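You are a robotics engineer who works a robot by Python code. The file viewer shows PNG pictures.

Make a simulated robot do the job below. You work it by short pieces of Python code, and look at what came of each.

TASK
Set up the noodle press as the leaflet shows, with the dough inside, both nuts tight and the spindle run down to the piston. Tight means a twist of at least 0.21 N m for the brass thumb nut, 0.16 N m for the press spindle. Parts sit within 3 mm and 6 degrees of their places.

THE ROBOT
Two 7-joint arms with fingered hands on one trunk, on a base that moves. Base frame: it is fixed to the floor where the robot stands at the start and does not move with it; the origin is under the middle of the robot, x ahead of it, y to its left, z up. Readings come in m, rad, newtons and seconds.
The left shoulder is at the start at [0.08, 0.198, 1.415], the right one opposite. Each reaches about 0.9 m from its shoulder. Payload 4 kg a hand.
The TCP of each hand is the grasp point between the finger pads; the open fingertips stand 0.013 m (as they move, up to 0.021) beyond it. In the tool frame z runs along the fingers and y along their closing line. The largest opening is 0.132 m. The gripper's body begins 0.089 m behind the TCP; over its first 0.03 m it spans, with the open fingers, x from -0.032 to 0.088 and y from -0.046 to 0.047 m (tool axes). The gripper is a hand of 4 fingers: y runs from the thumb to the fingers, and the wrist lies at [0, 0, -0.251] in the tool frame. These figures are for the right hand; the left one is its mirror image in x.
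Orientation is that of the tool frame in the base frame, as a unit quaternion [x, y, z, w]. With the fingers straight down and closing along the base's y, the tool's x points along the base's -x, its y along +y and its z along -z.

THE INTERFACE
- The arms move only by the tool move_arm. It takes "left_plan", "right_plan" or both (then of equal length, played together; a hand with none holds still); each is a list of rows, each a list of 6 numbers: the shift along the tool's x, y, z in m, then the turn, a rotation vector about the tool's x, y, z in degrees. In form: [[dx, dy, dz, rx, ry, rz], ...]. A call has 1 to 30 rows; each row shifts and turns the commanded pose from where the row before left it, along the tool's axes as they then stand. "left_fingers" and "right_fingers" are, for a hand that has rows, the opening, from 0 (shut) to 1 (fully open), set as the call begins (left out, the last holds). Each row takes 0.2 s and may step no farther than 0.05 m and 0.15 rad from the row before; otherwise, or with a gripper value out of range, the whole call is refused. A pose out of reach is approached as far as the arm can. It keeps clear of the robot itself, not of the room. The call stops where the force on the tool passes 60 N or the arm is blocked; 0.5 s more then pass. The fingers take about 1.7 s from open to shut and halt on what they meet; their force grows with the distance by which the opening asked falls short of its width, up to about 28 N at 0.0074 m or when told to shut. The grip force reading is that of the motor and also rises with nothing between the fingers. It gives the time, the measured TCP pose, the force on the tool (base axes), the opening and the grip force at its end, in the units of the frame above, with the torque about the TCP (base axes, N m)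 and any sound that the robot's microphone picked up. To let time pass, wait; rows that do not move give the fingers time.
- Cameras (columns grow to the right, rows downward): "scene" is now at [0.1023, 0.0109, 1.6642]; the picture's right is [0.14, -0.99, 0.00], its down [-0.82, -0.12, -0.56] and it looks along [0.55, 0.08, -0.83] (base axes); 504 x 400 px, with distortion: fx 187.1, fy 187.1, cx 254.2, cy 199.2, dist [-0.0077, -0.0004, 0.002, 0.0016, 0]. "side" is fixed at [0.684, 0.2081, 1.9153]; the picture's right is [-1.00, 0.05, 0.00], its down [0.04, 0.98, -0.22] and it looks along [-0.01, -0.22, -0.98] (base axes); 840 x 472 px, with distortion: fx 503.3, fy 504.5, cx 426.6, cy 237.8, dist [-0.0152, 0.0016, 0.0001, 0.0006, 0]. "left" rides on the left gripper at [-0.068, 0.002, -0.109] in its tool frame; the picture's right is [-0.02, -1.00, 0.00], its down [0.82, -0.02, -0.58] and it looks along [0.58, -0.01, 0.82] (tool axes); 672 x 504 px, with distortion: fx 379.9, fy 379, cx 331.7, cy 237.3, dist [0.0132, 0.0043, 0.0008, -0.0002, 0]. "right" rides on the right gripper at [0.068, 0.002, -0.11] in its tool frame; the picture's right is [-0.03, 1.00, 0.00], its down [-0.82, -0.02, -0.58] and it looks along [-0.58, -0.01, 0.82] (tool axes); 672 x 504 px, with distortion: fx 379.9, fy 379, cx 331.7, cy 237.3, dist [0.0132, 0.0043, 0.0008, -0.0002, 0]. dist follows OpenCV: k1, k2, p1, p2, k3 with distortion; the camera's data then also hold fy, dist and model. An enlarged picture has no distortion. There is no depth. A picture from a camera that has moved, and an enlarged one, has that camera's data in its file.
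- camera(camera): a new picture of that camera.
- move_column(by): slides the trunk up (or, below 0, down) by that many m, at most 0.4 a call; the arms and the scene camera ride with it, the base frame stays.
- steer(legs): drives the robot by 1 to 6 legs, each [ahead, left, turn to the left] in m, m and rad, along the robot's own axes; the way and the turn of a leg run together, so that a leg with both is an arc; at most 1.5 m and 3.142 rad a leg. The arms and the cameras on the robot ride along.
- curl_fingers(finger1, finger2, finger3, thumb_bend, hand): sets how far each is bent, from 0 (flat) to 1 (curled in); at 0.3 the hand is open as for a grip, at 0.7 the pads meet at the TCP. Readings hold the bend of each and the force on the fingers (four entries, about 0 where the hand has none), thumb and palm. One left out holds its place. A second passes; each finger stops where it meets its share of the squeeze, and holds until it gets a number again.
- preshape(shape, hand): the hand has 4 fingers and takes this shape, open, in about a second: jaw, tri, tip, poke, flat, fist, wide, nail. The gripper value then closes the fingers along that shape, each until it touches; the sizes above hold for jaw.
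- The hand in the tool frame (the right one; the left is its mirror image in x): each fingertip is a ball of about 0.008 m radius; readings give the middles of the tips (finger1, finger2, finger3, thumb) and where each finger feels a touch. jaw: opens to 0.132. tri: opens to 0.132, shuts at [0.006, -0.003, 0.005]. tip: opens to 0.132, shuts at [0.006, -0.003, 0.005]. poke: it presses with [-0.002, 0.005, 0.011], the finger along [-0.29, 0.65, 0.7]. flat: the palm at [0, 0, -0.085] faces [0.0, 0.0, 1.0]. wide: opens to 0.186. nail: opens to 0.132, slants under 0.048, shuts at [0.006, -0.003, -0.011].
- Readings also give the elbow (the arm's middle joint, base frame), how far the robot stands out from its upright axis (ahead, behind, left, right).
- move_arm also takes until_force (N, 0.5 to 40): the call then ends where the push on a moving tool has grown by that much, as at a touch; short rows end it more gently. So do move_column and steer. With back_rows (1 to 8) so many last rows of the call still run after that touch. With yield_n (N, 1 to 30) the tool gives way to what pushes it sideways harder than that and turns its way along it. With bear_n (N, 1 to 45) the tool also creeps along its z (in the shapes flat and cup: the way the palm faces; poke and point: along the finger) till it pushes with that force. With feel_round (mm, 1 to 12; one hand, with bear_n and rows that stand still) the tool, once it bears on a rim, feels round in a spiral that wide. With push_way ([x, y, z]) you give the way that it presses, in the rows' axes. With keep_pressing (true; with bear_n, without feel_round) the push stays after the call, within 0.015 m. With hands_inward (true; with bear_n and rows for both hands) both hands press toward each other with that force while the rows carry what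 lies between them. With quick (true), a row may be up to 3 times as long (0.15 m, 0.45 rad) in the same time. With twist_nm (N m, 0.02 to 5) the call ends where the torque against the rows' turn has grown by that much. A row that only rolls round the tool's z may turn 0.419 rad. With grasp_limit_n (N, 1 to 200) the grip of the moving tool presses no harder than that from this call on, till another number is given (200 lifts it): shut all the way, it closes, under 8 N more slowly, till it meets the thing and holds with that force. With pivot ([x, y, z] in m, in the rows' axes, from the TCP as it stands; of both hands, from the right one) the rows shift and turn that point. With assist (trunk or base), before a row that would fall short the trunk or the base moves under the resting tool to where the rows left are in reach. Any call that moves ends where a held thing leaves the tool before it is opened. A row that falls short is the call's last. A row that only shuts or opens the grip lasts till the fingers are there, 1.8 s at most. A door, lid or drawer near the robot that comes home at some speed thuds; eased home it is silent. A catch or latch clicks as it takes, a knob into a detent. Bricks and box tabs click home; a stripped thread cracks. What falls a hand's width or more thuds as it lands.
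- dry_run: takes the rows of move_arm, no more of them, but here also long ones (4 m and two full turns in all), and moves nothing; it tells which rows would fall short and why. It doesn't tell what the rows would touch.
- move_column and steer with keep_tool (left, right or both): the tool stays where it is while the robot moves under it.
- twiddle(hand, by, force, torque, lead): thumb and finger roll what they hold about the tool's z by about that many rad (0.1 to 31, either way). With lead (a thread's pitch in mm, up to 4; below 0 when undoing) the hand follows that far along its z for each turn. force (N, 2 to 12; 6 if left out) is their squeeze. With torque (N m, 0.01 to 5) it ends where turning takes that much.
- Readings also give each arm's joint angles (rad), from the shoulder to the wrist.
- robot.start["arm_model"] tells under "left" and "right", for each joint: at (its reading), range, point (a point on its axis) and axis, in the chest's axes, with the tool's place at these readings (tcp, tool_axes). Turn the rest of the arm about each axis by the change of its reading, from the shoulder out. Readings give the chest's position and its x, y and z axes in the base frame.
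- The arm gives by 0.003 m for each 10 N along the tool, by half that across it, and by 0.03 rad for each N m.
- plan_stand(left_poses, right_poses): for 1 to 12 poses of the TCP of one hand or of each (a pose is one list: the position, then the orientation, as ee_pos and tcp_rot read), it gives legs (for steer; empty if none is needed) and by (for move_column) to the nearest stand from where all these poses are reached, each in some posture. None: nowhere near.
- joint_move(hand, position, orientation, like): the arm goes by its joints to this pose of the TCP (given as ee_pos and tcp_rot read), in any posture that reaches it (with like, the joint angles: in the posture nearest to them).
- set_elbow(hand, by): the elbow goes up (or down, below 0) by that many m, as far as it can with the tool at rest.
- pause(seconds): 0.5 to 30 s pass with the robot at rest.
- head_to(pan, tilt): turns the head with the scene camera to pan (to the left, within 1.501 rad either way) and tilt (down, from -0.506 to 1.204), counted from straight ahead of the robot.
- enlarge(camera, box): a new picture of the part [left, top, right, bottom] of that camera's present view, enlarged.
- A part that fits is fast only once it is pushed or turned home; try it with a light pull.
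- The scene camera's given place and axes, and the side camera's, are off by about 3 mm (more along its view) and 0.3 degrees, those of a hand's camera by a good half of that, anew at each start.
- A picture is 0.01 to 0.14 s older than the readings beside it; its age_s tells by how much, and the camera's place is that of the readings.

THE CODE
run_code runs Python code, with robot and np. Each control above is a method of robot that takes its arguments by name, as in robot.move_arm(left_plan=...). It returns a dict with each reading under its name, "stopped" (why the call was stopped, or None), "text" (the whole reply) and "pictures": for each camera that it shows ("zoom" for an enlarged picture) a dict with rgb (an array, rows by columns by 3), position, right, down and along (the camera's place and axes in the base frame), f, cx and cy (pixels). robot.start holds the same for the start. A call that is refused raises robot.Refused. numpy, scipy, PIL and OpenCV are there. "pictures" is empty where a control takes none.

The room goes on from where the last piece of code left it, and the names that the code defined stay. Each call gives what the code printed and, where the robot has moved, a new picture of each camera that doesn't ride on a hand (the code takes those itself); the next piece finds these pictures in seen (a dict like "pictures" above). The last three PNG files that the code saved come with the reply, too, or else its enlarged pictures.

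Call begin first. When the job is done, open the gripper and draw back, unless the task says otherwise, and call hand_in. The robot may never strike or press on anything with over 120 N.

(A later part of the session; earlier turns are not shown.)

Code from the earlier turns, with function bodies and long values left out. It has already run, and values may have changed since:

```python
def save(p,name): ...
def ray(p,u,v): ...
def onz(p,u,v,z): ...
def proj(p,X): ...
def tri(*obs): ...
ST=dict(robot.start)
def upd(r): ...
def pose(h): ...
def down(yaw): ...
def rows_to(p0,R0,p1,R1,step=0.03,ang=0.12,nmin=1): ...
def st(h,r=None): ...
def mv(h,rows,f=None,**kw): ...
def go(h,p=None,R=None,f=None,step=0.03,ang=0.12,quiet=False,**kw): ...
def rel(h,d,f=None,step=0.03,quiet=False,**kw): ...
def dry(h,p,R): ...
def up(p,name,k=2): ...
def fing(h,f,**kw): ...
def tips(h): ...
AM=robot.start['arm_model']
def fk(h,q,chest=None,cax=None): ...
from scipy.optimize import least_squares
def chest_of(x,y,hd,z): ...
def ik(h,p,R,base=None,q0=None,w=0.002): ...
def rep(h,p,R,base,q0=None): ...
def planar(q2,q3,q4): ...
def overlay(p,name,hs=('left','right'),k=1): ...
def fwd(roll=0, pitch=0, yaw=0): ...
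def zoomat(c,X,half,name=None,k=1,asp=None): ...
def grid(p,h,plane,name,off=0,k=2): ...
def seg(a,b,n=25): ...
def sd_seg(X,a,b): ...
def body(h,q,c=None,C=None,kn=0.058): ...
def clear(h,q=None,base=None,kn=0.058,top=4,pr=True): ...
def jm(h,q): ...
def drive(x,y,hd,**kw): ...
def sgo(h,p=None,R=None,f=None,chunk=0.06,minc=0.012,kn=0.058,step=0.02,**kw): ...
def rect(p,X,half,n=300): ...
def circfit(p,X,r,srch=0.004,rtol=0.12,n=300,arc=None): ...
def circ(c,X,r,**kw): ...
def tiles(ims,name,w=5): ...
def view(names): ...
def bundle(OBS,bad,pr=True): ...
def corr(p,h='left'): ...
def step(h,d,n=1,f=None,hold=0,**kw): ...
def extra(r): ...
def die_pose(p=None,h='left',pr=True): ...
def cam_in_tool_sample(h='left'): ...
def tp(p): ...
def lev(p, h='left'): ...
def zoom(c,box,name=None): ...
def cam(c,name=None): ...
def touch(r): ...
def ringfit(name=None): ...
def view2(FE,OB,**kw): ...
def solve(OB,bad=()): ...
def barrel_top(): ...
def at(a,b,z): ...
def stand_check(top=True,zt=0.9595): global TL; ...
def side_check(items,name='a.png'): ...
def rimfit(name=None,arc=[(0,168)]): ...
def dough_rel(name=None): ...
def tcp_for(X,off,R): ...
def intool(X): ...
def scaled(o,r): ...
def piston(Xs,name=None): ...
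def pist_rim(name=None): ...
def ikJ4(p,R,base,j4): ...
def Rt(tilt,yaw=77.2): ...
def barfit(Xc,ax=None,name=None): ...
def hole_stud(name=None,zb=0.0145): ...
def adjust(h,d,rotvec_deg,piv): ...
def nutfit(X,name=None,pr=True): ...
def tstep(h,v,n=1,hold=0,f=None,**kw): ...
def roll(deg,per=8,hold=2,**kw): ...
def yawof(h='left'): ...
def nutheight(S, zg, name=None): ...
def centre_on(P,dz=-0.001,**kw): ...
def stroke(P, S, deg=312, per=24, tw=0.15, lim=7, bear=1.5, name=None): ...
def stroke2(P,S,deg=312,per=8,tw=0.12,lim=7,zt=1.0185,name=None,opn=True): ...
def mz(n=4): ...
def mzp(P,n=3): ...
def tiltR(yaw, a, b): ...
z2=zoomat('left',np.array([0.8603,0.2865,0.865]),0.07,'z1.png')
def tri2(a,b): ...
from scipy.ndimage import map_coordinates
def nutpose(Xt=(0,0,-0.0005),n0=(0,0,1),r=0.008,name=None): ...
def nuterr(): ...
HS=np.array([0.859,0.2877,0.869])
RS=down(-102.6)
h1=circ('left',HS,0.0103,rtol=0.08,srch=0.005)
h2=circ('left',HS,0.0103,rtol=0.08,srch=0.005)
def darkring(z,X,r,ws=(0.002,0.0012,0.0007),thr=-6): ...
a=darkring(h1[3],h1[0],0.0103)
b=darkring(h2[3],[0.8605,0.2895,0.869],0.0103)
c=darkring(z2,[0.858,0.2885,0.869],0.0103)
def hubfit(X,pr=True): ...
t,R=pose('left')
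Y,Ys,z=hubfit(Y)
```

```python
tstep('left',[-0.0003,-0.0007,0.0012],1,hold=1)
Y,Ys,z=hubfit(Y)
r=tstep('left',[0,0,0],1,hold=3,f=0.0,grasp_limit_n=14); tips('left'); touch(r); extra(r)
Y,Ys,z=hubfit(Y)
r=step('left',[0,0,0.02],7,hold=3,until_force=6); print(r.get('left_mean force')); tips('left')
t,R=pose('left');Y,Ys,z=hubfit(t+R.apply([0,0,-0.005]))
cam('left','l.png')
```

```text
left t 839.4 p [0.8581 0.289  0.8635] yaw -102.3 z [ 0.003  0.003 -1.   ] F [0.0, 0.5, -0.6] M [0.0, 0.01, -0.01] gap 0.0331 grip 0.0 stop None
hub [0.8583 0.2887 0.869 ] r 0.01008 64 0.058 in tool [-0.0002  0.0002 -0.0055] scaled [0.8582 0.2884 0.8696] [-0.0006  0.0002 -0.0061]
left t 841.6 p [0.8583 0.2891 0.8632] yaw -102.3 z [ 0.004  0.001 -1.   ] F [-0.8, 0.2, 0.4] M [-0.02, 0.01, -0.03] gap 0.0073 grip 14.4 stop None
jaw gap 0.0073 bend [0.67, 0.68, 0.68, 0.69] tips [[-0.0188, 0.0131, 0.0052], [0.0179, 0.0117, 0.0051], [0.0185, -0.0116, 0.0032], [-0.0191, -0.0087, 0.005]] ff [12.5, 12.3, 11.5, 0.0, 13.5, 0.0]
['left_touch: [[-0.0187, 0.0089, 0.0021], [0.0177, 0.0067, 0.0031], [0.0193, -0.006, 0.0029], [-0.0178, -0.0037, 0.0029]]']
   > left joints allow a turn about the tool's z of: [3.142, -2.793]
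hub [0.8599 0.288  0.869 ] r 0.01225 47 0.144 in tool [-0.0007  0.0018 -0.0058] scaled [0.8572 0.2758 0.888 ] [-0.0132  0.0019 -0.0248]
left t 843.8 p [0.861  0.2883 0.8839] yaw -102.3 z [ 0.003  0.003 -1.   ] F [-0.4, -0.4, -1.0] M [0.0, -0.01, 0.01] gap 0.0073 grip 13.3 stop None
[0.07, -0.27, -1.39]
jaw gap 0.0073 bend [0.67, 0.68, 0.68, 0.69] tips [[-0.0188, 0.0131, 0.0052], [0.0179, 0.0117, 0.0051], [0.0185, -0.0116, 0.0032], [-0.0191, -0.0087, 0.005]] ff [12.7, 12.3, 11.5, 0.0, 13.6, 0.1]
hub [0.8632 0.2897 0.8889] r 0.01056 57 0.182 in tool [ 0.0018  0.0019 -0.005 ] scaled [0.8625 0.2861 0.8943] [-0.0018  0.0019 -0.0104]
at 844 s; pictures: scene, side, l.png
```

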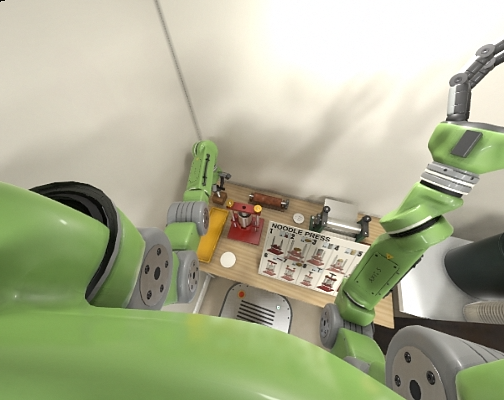

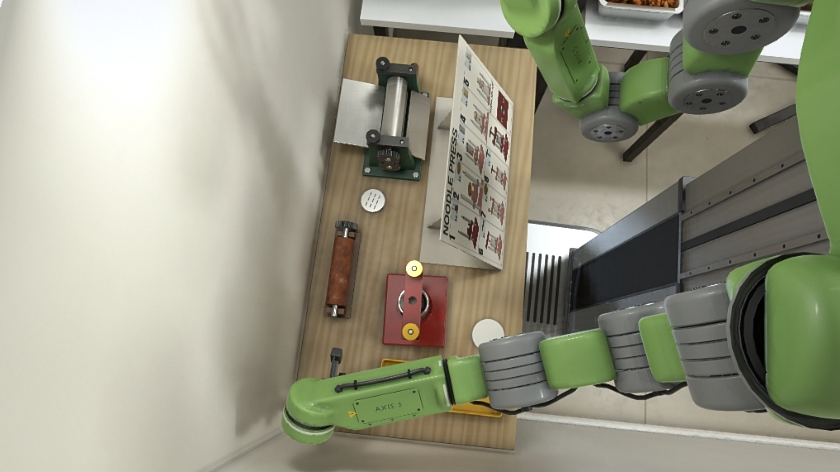

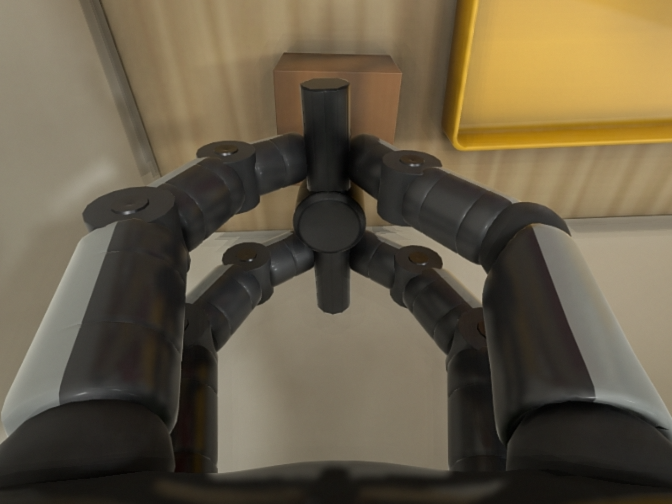

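```python
r=step('left',[0,0,0.05],10,hold=2,until_force=5); print(r.get('left_mean force'))
ok=sgo('left',[0.85,0.27,1.0],RS,kn=0.04)
tips('left')
t,R=pose('left')
z=zoomat('scene',t+[0,0,-0.05],0.12,'z1.png')
cam('left','l.png')
```

```text
left t 846.4 p [0.8607 0.289  0.9345] yaw -102.3 z [ 0.004  0.001 -1.   ] F [-0.5, 0.6, -1.0] M [0.03, -0.01, 0.01] gap 0.0073 grip 13.9 stop None
[-0.49, -0.17, -1.16]
left t 848.1 p [0.8499 0.2707 0.9983] yaw -102.8 z [ 0.     0.003 -1.   ] F [-1.2, 0.3, -1.3] M [-0.03, 0.02, -0.04] gap 0.0073 grip 14.1 stop None
  q [ 0.3  -0.04  1.21  0.59  0.77 -2.2   0.43] pitch -11 chest z 1.4281 [(0.06, 'wrist', 'leftwall'), (0.064, 'box', 'leftwall'), (0.068, 'fore', 'leftwall'), (0.08, 'palm', 'leftwall')]
jaw gap 0.0073 bend [0.67, 0.68, 0.68, 0.69] tips [[-0.0188, 0.0131, 0.0052], [0.0179, 0.0117, 0.0051], [0.018, -0.0118, 0.0045], [-0.0191, -0.0087, 0.005]] ff [12.9, 11.7, 11.1, 0.0, 13.2, 0.1]
at 848 s; pictures: scene, side, z1.png, l.png
```

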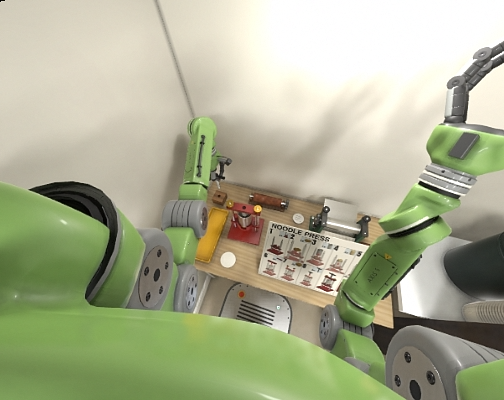

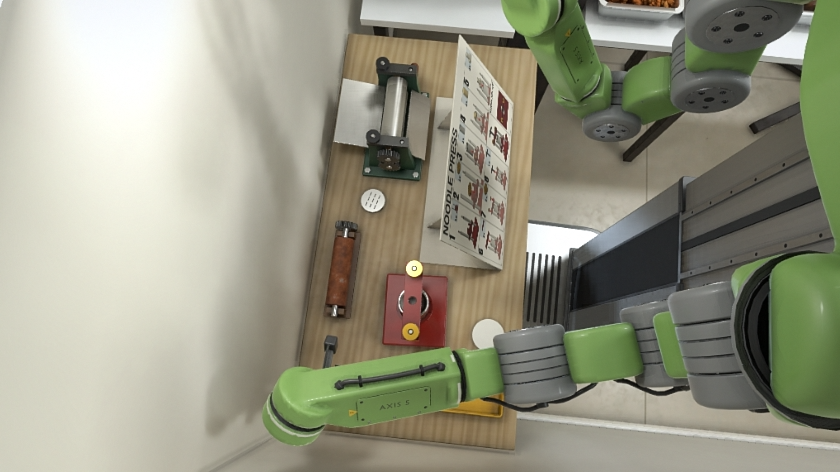

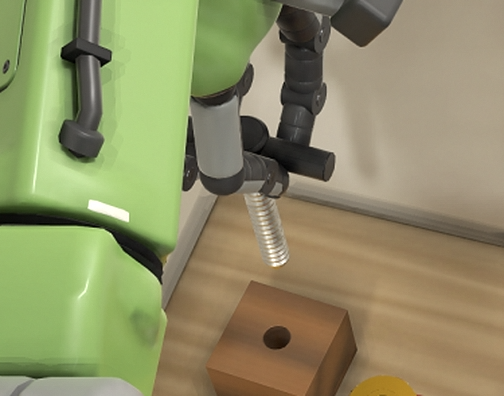

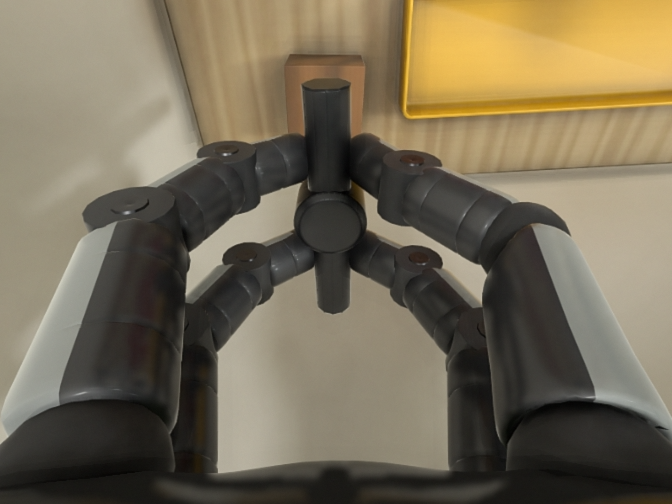

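```python
o,d=ray(z,279,261)
print('tip',tri2((o,d),(t,np.array([0,0,-1.0]))),t)
print(AM['left']['range'])
for base in [(0.16,-0.03,-10,1.43),(0.14,-0.03,-10,1.43),(0.12,-0.03,-10,1.43),(0.10,-0.03,-10,1.43),(0.08,-0.03,-10,1.43)]:
    for zz in (1.125,1.07):
        q,e,_,_=ik('left',np.array([0.7068,0.121,zz]),down(-90),base=base)
        print(base,zz,round(e,4),q.round(2))
```

```text
tip (array([0.8503, 0.2699, 0.8948]), np.float64(0.001854605123724853)) [0.8499 0.2707 0.9983]
[[-1.8675, 1.8675], [-1.15192, 2.16421], [-0.45379, 1.65806], [0.03491, 2.56563], [-2.86234, 2.86234], [-2.86234, 2.86234], [-3.00197, 3.00197]]
(0.16, -0.03, -10, 1.43) 1.125 0.0 [ 0.11 -0.17  1.66  0.49  1.08 -2.62  1.15]
(0.16, -0.03, -10, 1.43) 1.07 0.0 [ 0.11 -0.23  1.6   0.49  0.89 -2.37  0.95]
(0.14, -0.03, -10, 1.43) 1.125 0.0 [ 0.11 -0.05  1.66  0.32  0.98 -2.49  1.04]
(0.14, -0.03, -10, 1.43) 1.07 0.0 [ 0.11 -0.11  1.52  0.44  0.87 -2.35  0.94]
(0.12, -0.03, -10, 1.43) 1.125 0.0 [ 0.11  0.07  1.58  0.26  0.94 -2.45  1.  ]
(0.12, -0.03, -10, 1.43) 1.07 0.0 [ 0.11  0.01  1.43  0.4   0.86 -2.33  0.92]
(0.1, -0.03, -10, 1.43) 1.125 0.0 [ 0.12  0.18  1.47  0.24  0.93 -2.42  0.99]
(0.1, -0.03, -10, 1.43) 1.07 0.0 [ 0.12  0.12  1.33  0.37  0.84 -2.3   0.9 ]
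(0.08, -0.03, -10, 1.43) 1.125 0.0 [ 0.12  0.3   1.35  0.23  0.91 -2.4   0.97]
(0.08, -0.03, -10, 1.43) 1.07 0.0 [ 0.12  0.24  1.22  0.35  0.82 -2.27  0.88]
at 848 s; pictures: none, as the robot has not moved
```

```python
drive(0.19,0.0,-10,keep_tool='left'); st('left')
ok=sgo('left',[0.79,0.17,1.14],RS,kn=0.04)
if ok:
    drive(0.10,-0.03,-10,keep_tool='left'); st('left')
    ok=sgo('left',[0.7068,0.1212,1.135],down(-96.3),kn=0.04)
tips('left')
t,R=pose('left')
z=zoomat('scene',t+[0,0,-0.08],0.12,'z1.png')
cam('left','l.png')
```

```text
base [0.1856, -0.0028, -0.174] None
left t 850.3 p [0.8498 0.2707 0.9984] yaw -102.8 z [-0.001  0.002 -1.   ] F [-0.2, 0.0, -1.1] M [-0.02, 0.0, 0.0] gap 0.0073 grip 13.9 stop None
left t 854.5 p [0.7895 0.1689 1.1399] yaw -102.8 z [ 0.002  0.004 -1.   ] F [-0.8, -0.1, -1.7] M [-0.04, 0.0, -0.01] gap 0.0073 grip 14.0 stop None
  q [ 0.15  0.15  1.53  0.26  0.99 -2.52  0.8 ] pitch -21 chest z 1.4268 [(0.13, 'g+1-1', 'nutL'), (0.13, 'wrist', 'backwall'), (0.133, 'g-1-1', 'nutL'), (0.134, 'g+1-1', 'studL')]
base [0.0992, -0.0274, -0.175] None
left t 857.0 p [0.7901 0.1718 1.1398] yaw -102.7 z [ 0.001  0.006 -1.   ] F [0.0, -0.3, -1.4] M [0.01, 0.02, 0.01] gap 0.0073 grip 14.2 stop None
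left t 859.1 p [0.7068 0.1206 1.1331] yaw -96.3 z [-0.004  0.004 -1.   ] F [-0.4, -0.8, -2.0] M [-0.03, 0.01, 0.02] gap 0.0073 grip 13.8 stop None
  q [ 0.11  0.18  1.5   0.26  0.98 -2.5   0.94] pitch -20 chest z 1.4258 [(0.126, 'g+1+1', 'nutR'), (0.127, 'g+1-1', 'nutR'), (0.127, 'g-1+1', 'nutL'), (0.127, 'g-1-1', 'nutL')]
jaw gap 0.0073 bend [0.67, 0.68, 0.68, 0.69] tips [[-0.0184, 0.0134, 0.0037], [0.0179, 0.0112, 0.004], [0.018, -0.0112, 0.0031], [-0.0191, -0.0087, 0.005]] ff [12.6, 11.2, 10.9, 0.1, 12.7, 0.1]
at 859 s; pictures: scene, side, z1.png, l.png
```

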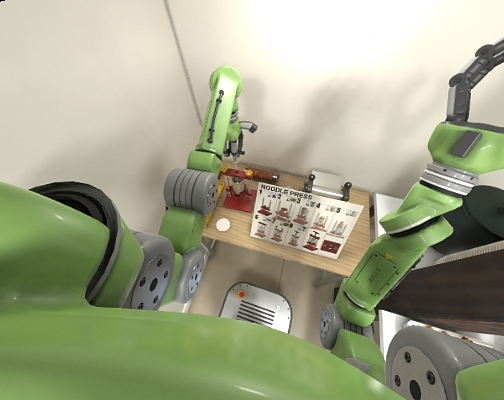

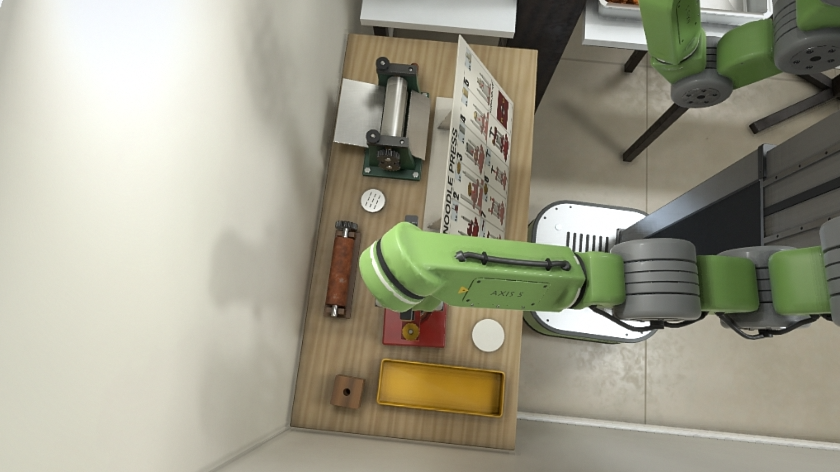

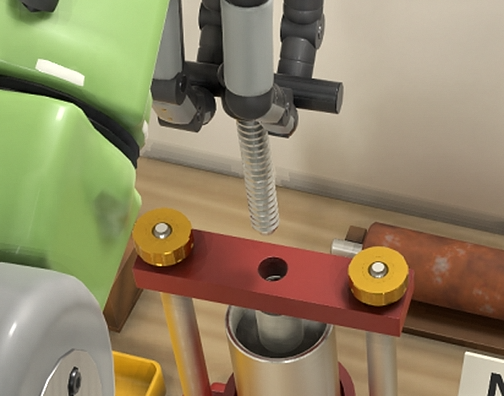

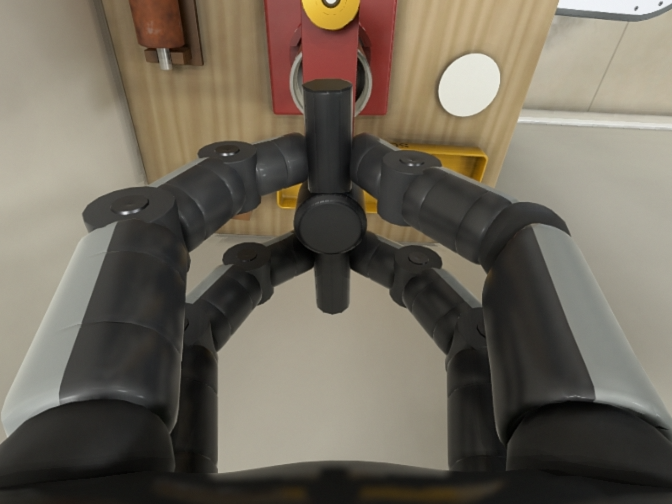

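```python
from PIL import Image,ImageDraw
def shaftview(L=0.103,k=4):
    t,R=pose('left');p=cam('scene');u,v=proj(p,t+[0,0,-0.085])
    z=zoom('scene',[u-42,v-33.3,u+42,v+33.3])
    u0,v0=proj(z,t+[0,0,-0.085]);x0,y0=int(u0-50),int(v0-75)
    im=Image.fromarray(z['rgb'][y0:y0+160,x0:x0+100]).resize((100*k,160*k),Image.BICUBIC);d=ImageDraw.Draw(im)
    f=lambda X:((proj(z,X)[0]-x0+0.5)*k,(proj(z,X)[1]-y0+0.5)*k)
    for s in (0.04,0.06,0.08,L):
        a=f(t+R.apply([0,0,s]));d.ellipse([a[0]-2,a[1]-2,a[0]+2,a[1]+2],fill=(0,0,255))
    a=f(np.array([0.7068,0.121,1.003]));d.ellipse([a[0]-2,a[1]-2,a[0]+2,a[1]+2],fill=(0,255,0))
    return dict(z=z,t=t,R=R,x0=x0,y0=y0,k=k,im=im)
SV=[]
for yw in (-96.3,-186.3,-276.3):
    sgo('left',[0.7068,0.1212,1.135],down(yw),kn=0.04)
    tstep('left',[0,0,0],1,hold=1)
    SV.append(shaftview())
W=Image.new('RGB',(1200,640))
for i,s in enumerate(SV): W.paste(s['im'],(400*i,0))
W.save('z1.png')
```

```text
left t 859.8 p [0.7062 0.123  1.1367] yaw -96.5 z [ 0.005 -0.006 -1.   ] F [0.1, -0.6, -0.8] M [-0.01, -0.03, -0.01] gap 0.0075 grip 14.6 stop None
  q [ 0.11  0.17  1.5   0.26  0.99 -2.5   0.94] pitch -21 chest z 1.4258 [(0.128, 'g+1+1', 'nutR'), (0.128, 'g-1+1', 'nutL'), (0.128, 'g-1-1', 'nutL'), (0.129, 'g+1-1', 'nutR')]
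left t 860.6 p [0.706  0.1233 1.1363] yaw -96.3 z [ 0.003 -0.006 -1.   ] F [0.9, 0.0, -1.1] M [-0.01, 0.01, 0.02] gap 0.0022 grip 1.7 stop None
left t 865.5 p [0.7048 0.1214 1.1355] yaw 173.9 z [ 0.002 -0.002 -1.   ] F [-0.1, -0.2, -1.1] M [0.0, 0.0, 0.02] gap 0.0 grip 14.8 stop None
  q [ 0.11  0.16  1.42  0.39  1.06 -2.59 -0.55] pitch -23 chest z 1.4314 [(0.124, 'g+1+1', 'nutR'), (0.124, 'g-1+1', 'nutR'), (0.124, 'g-1-1', 'nutL'), (0.125, 'g+1-1', 'nutL')]
left t 866.0 p [0.7053 0.1213 1.1355] yaw 173.9 z [-0.    -0.002 -1.   ] F [0.1, 0.9, -1.8] M [-0.02, 0.0, 0.05] gap 0.0 grip 14.1 stop None
left t 871.1 p [0.709  0.122  1.1316] yaw 84.0 z [ 0.001  0.001 -1.   ] F [-0.1, -0.3, -1.5] M [0.0, -0.03, -0.01] gap 0.0 grip 13.9 stop None
  q [ 0.11  0.16  1.37  0.45  1.06 -2.6  -2.11] pitch -23 chest z 1.4328 [(0.125, 'g-1+1', 'nutR'), (0.125, 'g-1-1', 'nutR'), (0.126, 'g+1+1', 'nutL'), (0.126, 'g+1-1', 'nutL')]
left t 871.6 p [0.7088 0.1221 1.1319] yaw 84.0 z [ 0.003  0.003 -1.   ] F [0.5, 0.3, -1.5] M [-0.03, -0.02, -0.04] gap 0.0 grip 13.6 stop None
at 872 s; pictures: scene, side, z1.png
```

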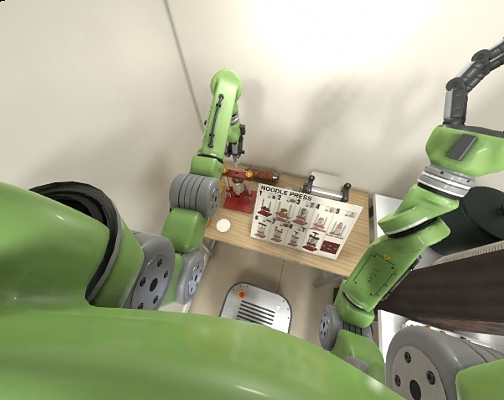

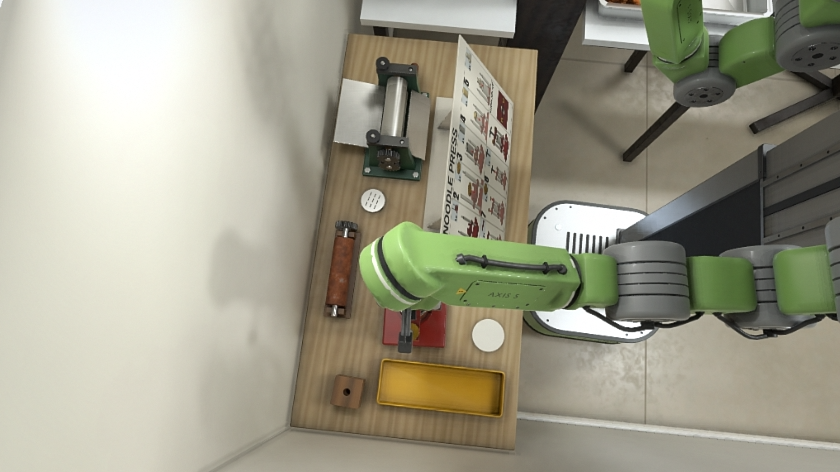

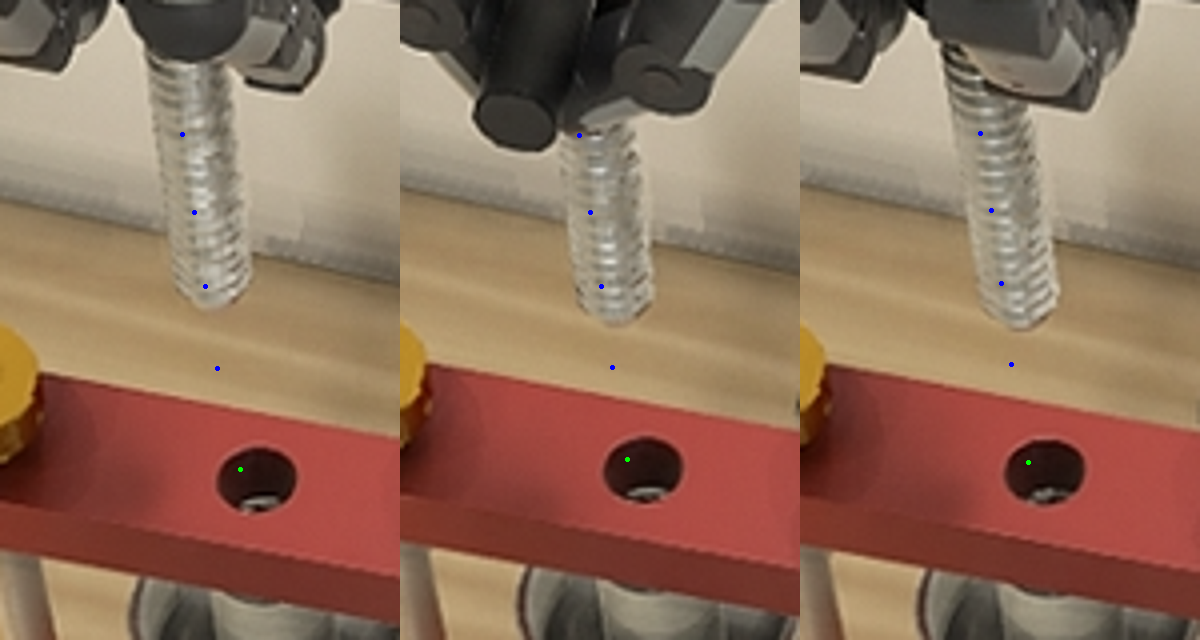

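```python
r=upd(robot.pause(seconds=0.5)); tips('left'); touch(r); print(r['left_mean force']); extra(r)
cam('left','l.png')
t,R=pose('left')
z=zoomat('scene',t+[0,0,-0.04],0.11,'z1.png',k=2)
```

```text
jaw gap 0.0 bend [0.71, 0.72, 0.73, 0.71] tips [[-0.0182, 0.006, 0.0024], [0.0176, 0.0033, 0.0034], [0.0184, -0.0027, 0.0032], [-0.0181, -0.0028, 0.0038]] ff [0.1, 0.1, 0.0, 0.0, 0.2, 0.0]
[]
[-0.08, 0.08, -1.24]
at 872 s; pictures: scene, side, l.png, z1.png
```

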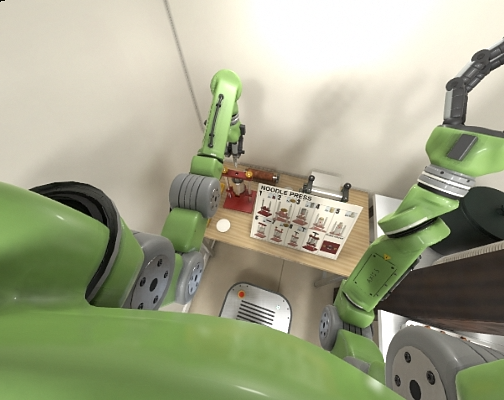

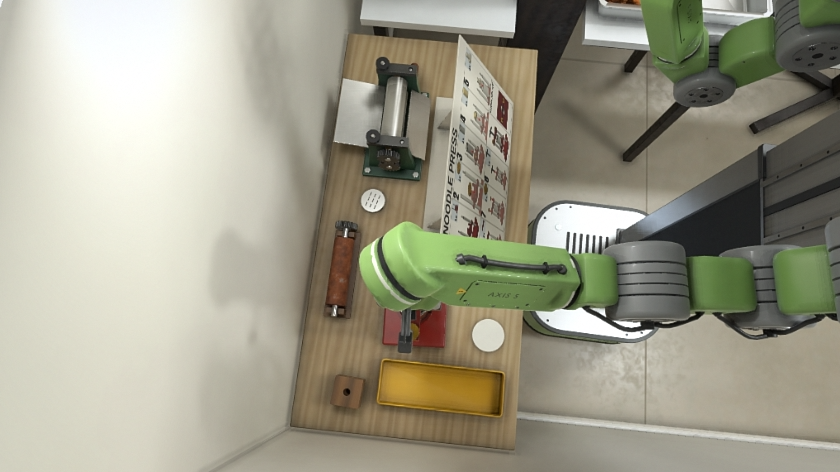

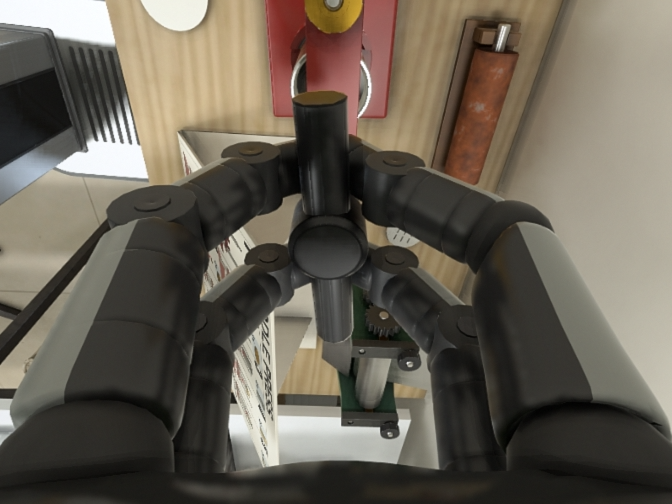

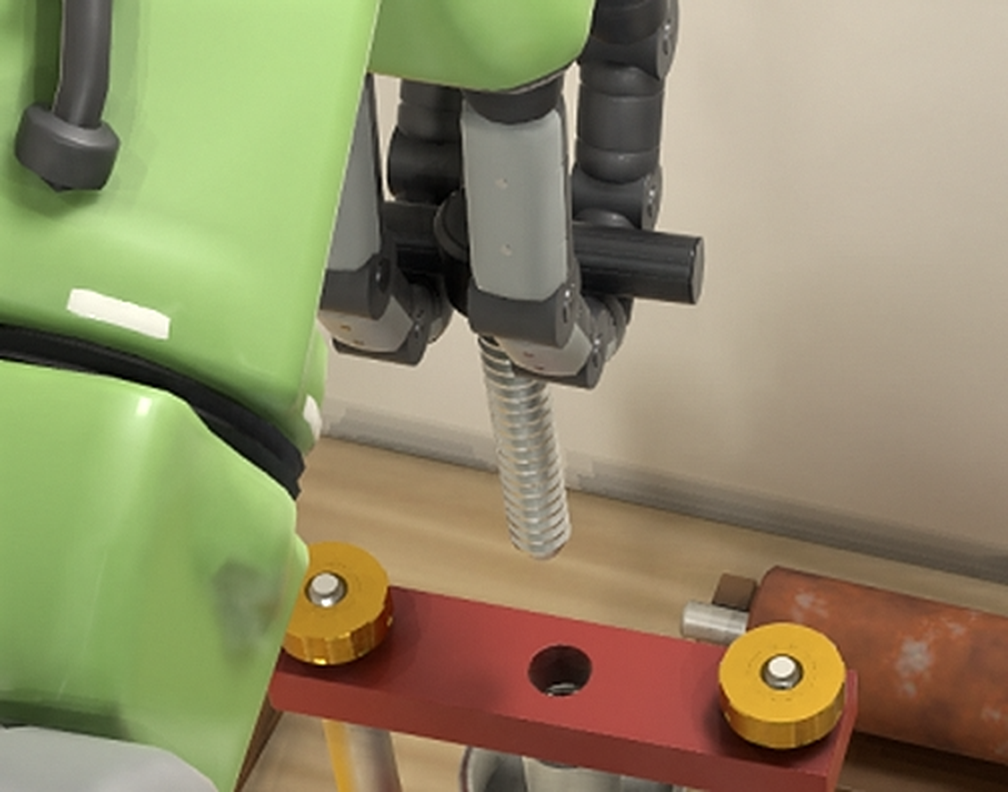

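```python
for yw in (174,-96,-6.3):
    sgo('left',[0.7068,0.1212,1.125],down(yw),kn=0.04)
def mid():
    a=circ('left',np.array([0.7012,0.065,1.020]),0.003,rtol=0.1,srch=0.004)
    b=circ('left',np.array([0.7128,0.1768,1.020]),0.003,rtol=0.1,srch=0.004)
    t,R=pose('left');m=(a[0]+b[0])/2
    tiles([a[2],b[2]],'z2.png')
    print('studs',a[0],b[0],np.round([a[1],b[1]],4),'span',np.linalg.norm(a[0]-b[0]).round(4),'mid',m.round(4),'tip',(t+R.apply([0,0,0.085])).round(4));return m
m=mid()
cam('left','l.png')
s=shaftview();s['im'].save('z1.png')
```

```text
left t 876.6 p [0.7075 0.1219 1.1248] yaw 173.8 z [-0.004 -0.002 -1.   ] F [0.0, 0.2, -1.7] M [0.02, -0.01, -0.01] gap 0.0 grip 14.5 stop None
  q [ 0.11  0.16  1.5   0.24  0.95 -2.44 -0.67] pitch -19 chest z 1.4271 [(0.111, 'g+1-1', 'nutL'), (0.111, 'g-1-1', 'nutL'), (0.112, 'g+1+1', 'nutR'), (0.112, 'g-1+1', 'nutR')]
left t 881.6 p [0.7074 0.1223 1.126 ] yaw -95.8 z [ 0.     0.003 -1.   ] F [-0.3, 0.4, -1.9] M [-0.01, -0.02, 0.01] gap 0.0 grip 13.9 stop None
  q [ 0.11  0.17  1.5   0.25  0.98 -2.49  0.94] pitch -20 chest z 1.417 [(0.118, 'g-1+1', 'nutL'), (0.119, 'g+1+1', 'nutR'), (0.119, 'g+1-1', 'nutR'), (0.119, 'g-1-1', 'nutL')]
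left t 885.8 p [0.708  0.1196 1.127 ] yaw -6.3 z [ 0.     0.002 -1.   ] F [0.2, 0.0, -1.6] M [0.03, 0.01, 0.0] gap 0.0 grip 14.0 stop None
  q [ 0.11  0.22  1.62  0.02  0.89 -2.37  2.42] pitch -17 chest z 1.4095 [(0.114, 'g+1+1', 'nutL'), (0.114, 'g+1-1', 'nutR'), (0.114, 'g-1+1', 'nutL'), (0.114, 'g-1-1', 'nutR')]
studs [0.7022 0.0634 1.02  ] [0.7138 0.1761 1.02  ] [0.003 0.003] span 0.1133 mid [0.708  0.1198 1.02  ] tip [0.708  0.1198 1.042 ]
at 886 s; pictures: scene, side, z2.png, l.png, z1.png
```

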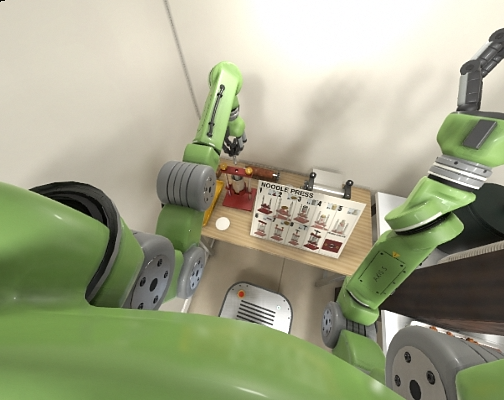

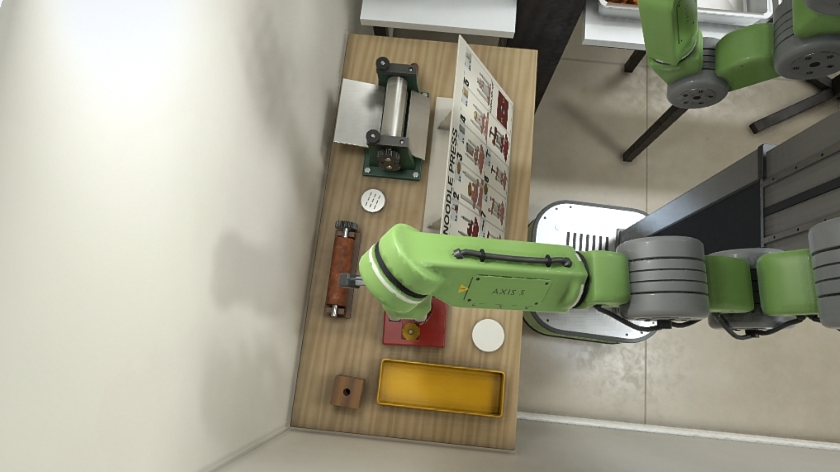

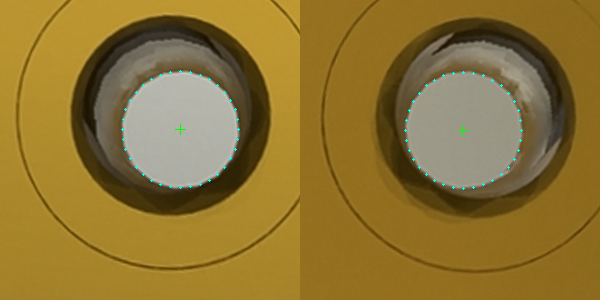

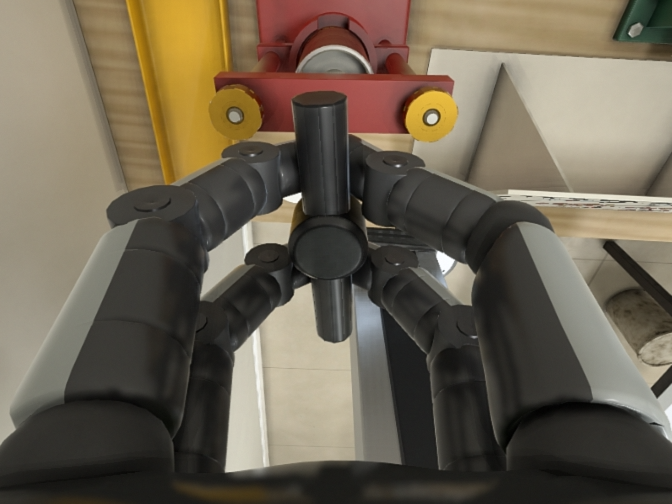

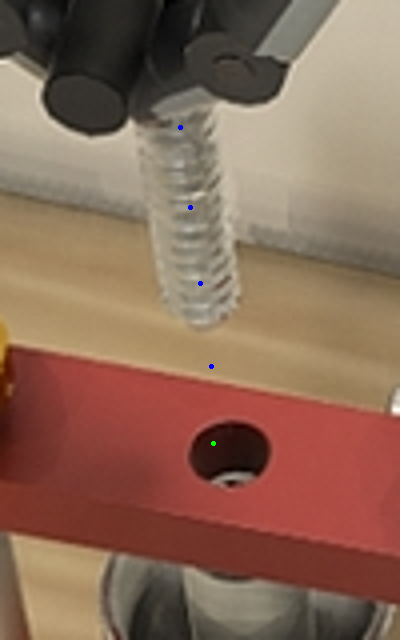

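```python
step('left',[0,-0.0014,-0.033],7,hold=2)
m=mid()
s=shaftview(0.085);s['im'].save('z1.png'); print(ST['left_joint angles'])
```

```text
left t 887.7 p [0.7063 0.119  1.0933] yaw -6.4 z [ 0.  0. -1.] F [-1.5, -0.1, -1.9] M [0.05, 0.0, 0.03] gap 0.0 grip 13.6 stop None
studs [0.7019 0.0649 1.02  ] [0.7135 0.1774 1.02  ] [0.003 0.003] span 0.113 mid [0.7077 0.1211 1.02  ] tip [0.7063 0.119  1.0083]
[0.103, 0.155, 1.581, 0.08, 0.827, -2.283, 2.36]
at 888 s; pictures: scene, side, z2.png, z1.png
```

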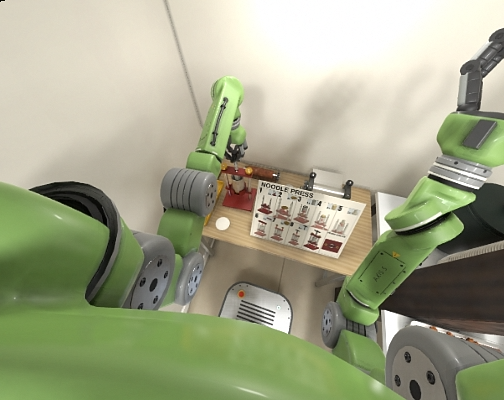

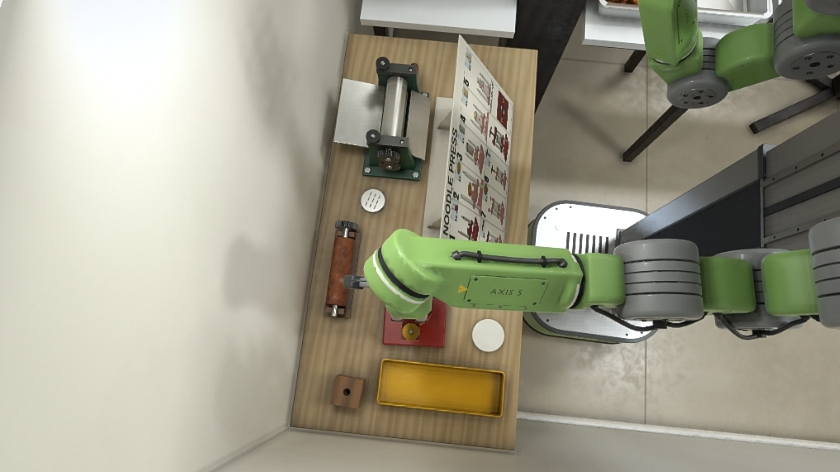

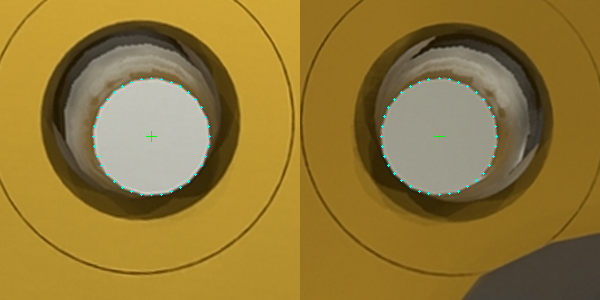

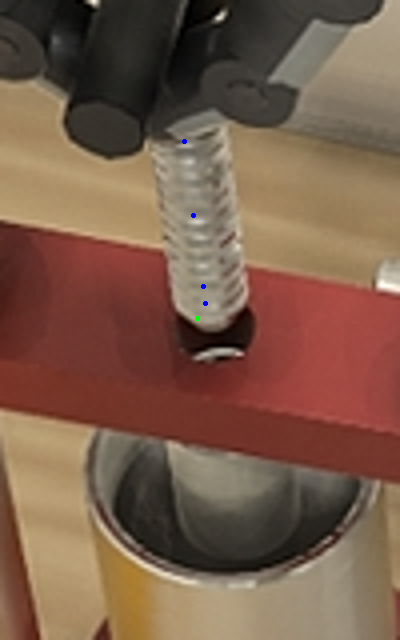

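```python
step('left',[0.0011,0,0],1,hold=1)
ims=[]
for k in range(3):
    r=step('left',[0,0,-0.004],3,hold=4); print(r['left_mean force'])
    s=shaftview(0.085);ims.append(s['im'])
W=Image.new('RGB',(1200,640))
for i,im in enumerate(ims): W.paste(im,(400*i,0))
W.save('z1.png')
cam('left','l.png')
```

```text
left t 888.3 p [0.7072 0.1196 1.0923] yaw -6.4 z [-0.002  0.    -1.   ] F [-0.6, 0.3, -1.1] M [-0.04, 0.01, 0.02] gap 0.0 grip 13.8 stop None
left t 889.8 p [0.7085 0.1195 1.0894] yaw -6.4 z [-0.002  0.    -1.   ] F [1.1, 0.0, -2.0] M [-0.04, 0.0, 0.0] gap 0.0 grip 14.1 stop None
[0.22, 0.01, -1.38]
left t 891.3 p [0.7091 0.1181 1.0849] yaw -6.4 z [ 0.  0. -1.] F [-1.0, -0.5, -0.5] M [0.01, -0.02, 0.01] gap 0.0 grip 14.1 stop None
[-0.94, -0.27, -0.79]
left t 892.4 p [0.7099 0.1198 1.0832] yaw -6.4 z [ 0.  0. -1.] F [0.1, 0.6, -0.6] M [0.01, -0.03, 0.01] gap 0.0 grip 13.7 stop stopped in row 4 (left hand): the held thing left the tool; the commanded pose is now the measured one
Traceback (most recent call last):
  File "code145", line 4, in <module>
    r=step('left',[0,0,-0.004],3,hold=4); print(r['left_mean force'])
                                                ~^^^^^^^^^^^^^^^^^^^
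KeyError: 'left_mean force'
at 892 s; pictures: scene, side, 1668_zoom.png, 1671_zoom.png
```

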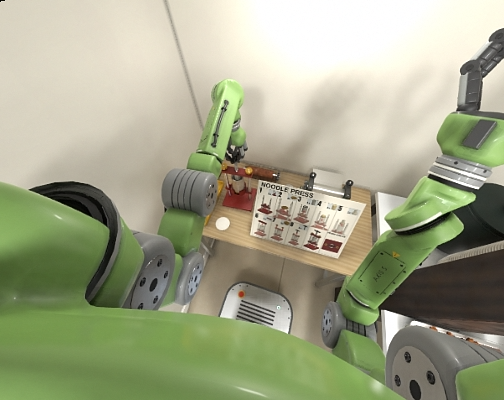

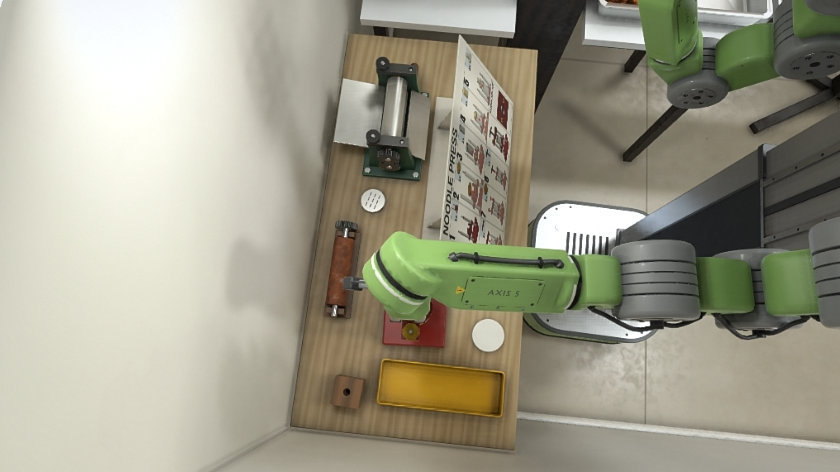

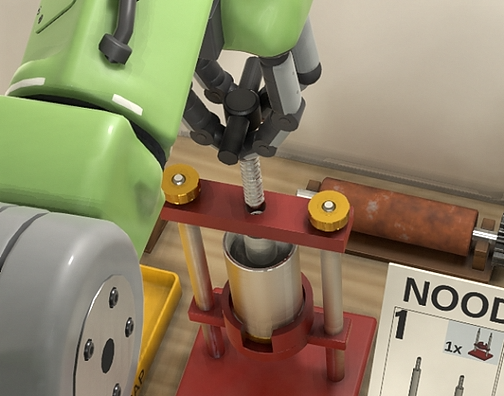

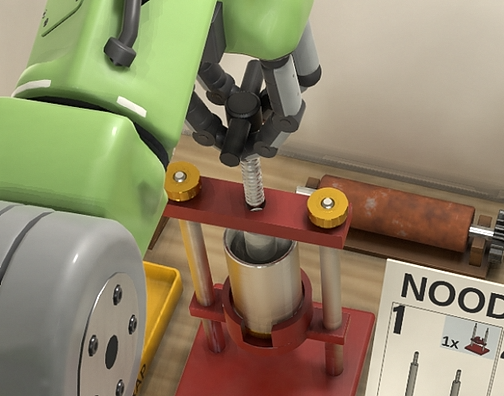

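```python
r=upd(robot.pause(seconds=0.5)); tips('left'); touch(r); print(r['left_mean force']); extra(r)
s=shaftview(0.085);ims.append(s['im'])
W=Image.new('RGB',(1200,640))
for i,im in enumerate(ims[-3:]): W.paste(im,(400*i,0))
W.save('z1.png')
m=mid()
cam('left','l.png')
```

```text
jaw gap 0.0 bend [0.71, 0.72, 0.72, 0.71] tips [[-0.0182, 0.006, 0.0024], [0.0186, 0.004, 0.0036], [0.0184, -0.0027, 0.0032], [-0.0181, -0.0028, 0.0038]] ff [0.0, 0.0, 0.1, 0.0, 0.0, 0.0]
[]
[-0.3, 0.43, -0.4]
studs [0.7034 0.0651 1.02  ] [0.715  0.1772 1.02  ] [0.003 0.003] span 0.1126 mid [0.7092 0.1211 1.02  ] tip [0.7098 0.1198 0.9982]
at 893 s; pictures: scene, side, z1.png, z2.png, l.png
```

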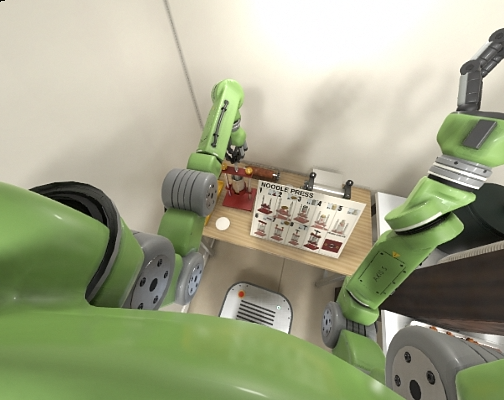

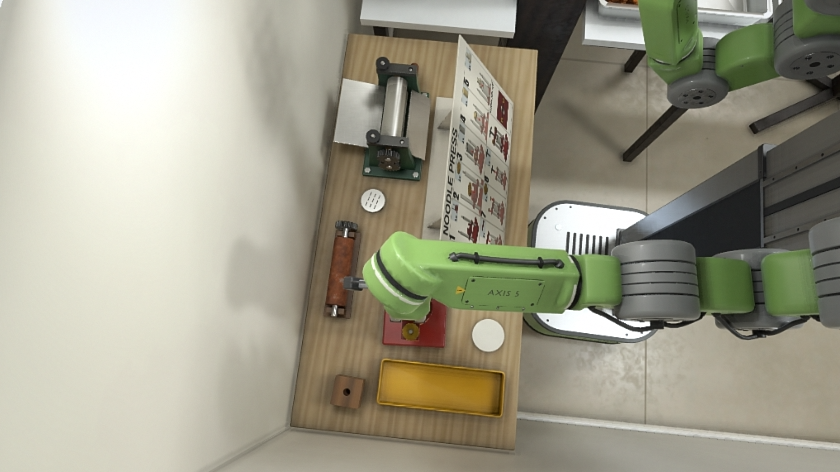

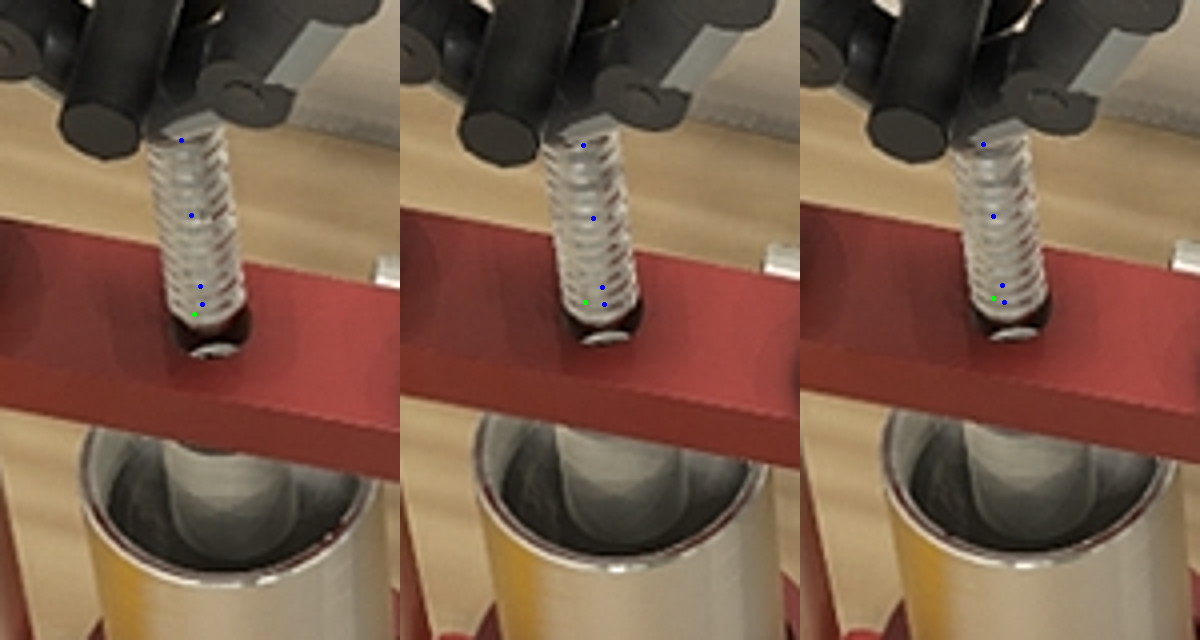

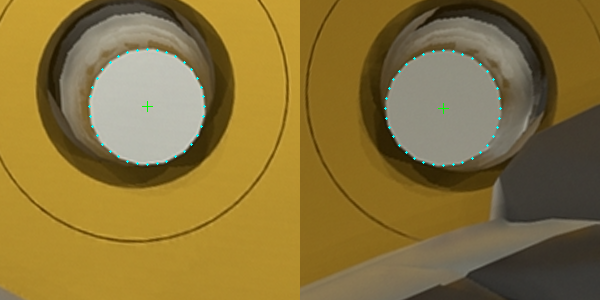

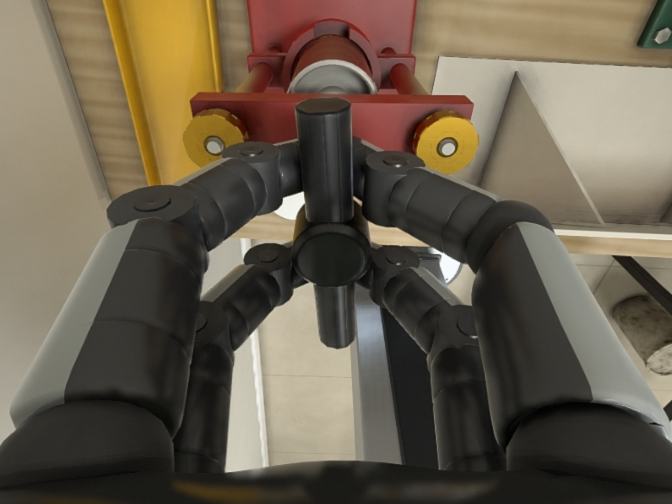

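```python
ims=[]
r=step('left',[0,0,0.006],3,hold=3); print(r.get('left_mean force'))
r=step('left',[-0.0025,0,0],2,hold=3); print(r.get('left_mean force'))
m=mid()
s=shaftview(0.082);ims.append(s['im'])
for k in range(2):
    r=step('left',[0,0,-0.0035],3,hold=4); print(r.get('left_mean force'))
    s=shaftview(0.082);ims.append(s['im'])
    if r['stopped']: break
m=mid()
W=Image.new('RGB',(1200,640))
for i,im in enumerate(ims): W.paste(im,(400*i,0))
W.save('z1.png')
```

```text
left t 894.3 p [0.7074 0.1195 1.0889] yaw -6.4 z [ 0.  0. -1.] F [0.1, 0.0, -1.8] M [0.0, 0.02, 0.01] gap 0.0 grip 14.2 stop None
[-0.38, 0.09, -3.09]
left t 895.4 p [0.7074 0.1194 1.0889] yaw -6.4 z [-0.002  0.    -1.   ] F [-0.4, -0.3, -1.4] M [0.02, 0.01, -0.03] gap 0.0 grip 14.1 stop None
[0.01, -0.14, -1.31]
studs [0.7032 0.0654 1.02  ] [0.7147 0.1773 1.02  ] [0.003 0.003] span 0.1124 mid [0.7089 0.1214 1.02  ] tip [0.7072 0.1194 1.0039]
left t 896.9 p [0.7068 0.1192 1.0846] yaw -6.4 z [-0.002  0.    -1.   ] F [-0.6, 0.2, 0.2] M [0.0, -0.01, -0.01] gap 0.0 grip 13.7 stop None
[0.08, -0.12, -0.64]
left t 898.4 p [0.7063 0.1197 1.0825] yaw -6.4 z [ 0.  0. -1.] F [0.9, -0.1, 0.1] M [0.0, 0.02, 0.0] gap 0.0 grip 13.5 stop None
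[0.17, -0.05, -0.11]
studs [0.7019 0.0648 1.02  ] [0.7135 0.1773 1.02  ] [0.003 0.003] span 0.113 mid [0.7077 0.1211 1.02  ] tip [0.7063 0.1197 0.9975]
at 898 s; pictures: scene, side, z2.png, z1.png
```

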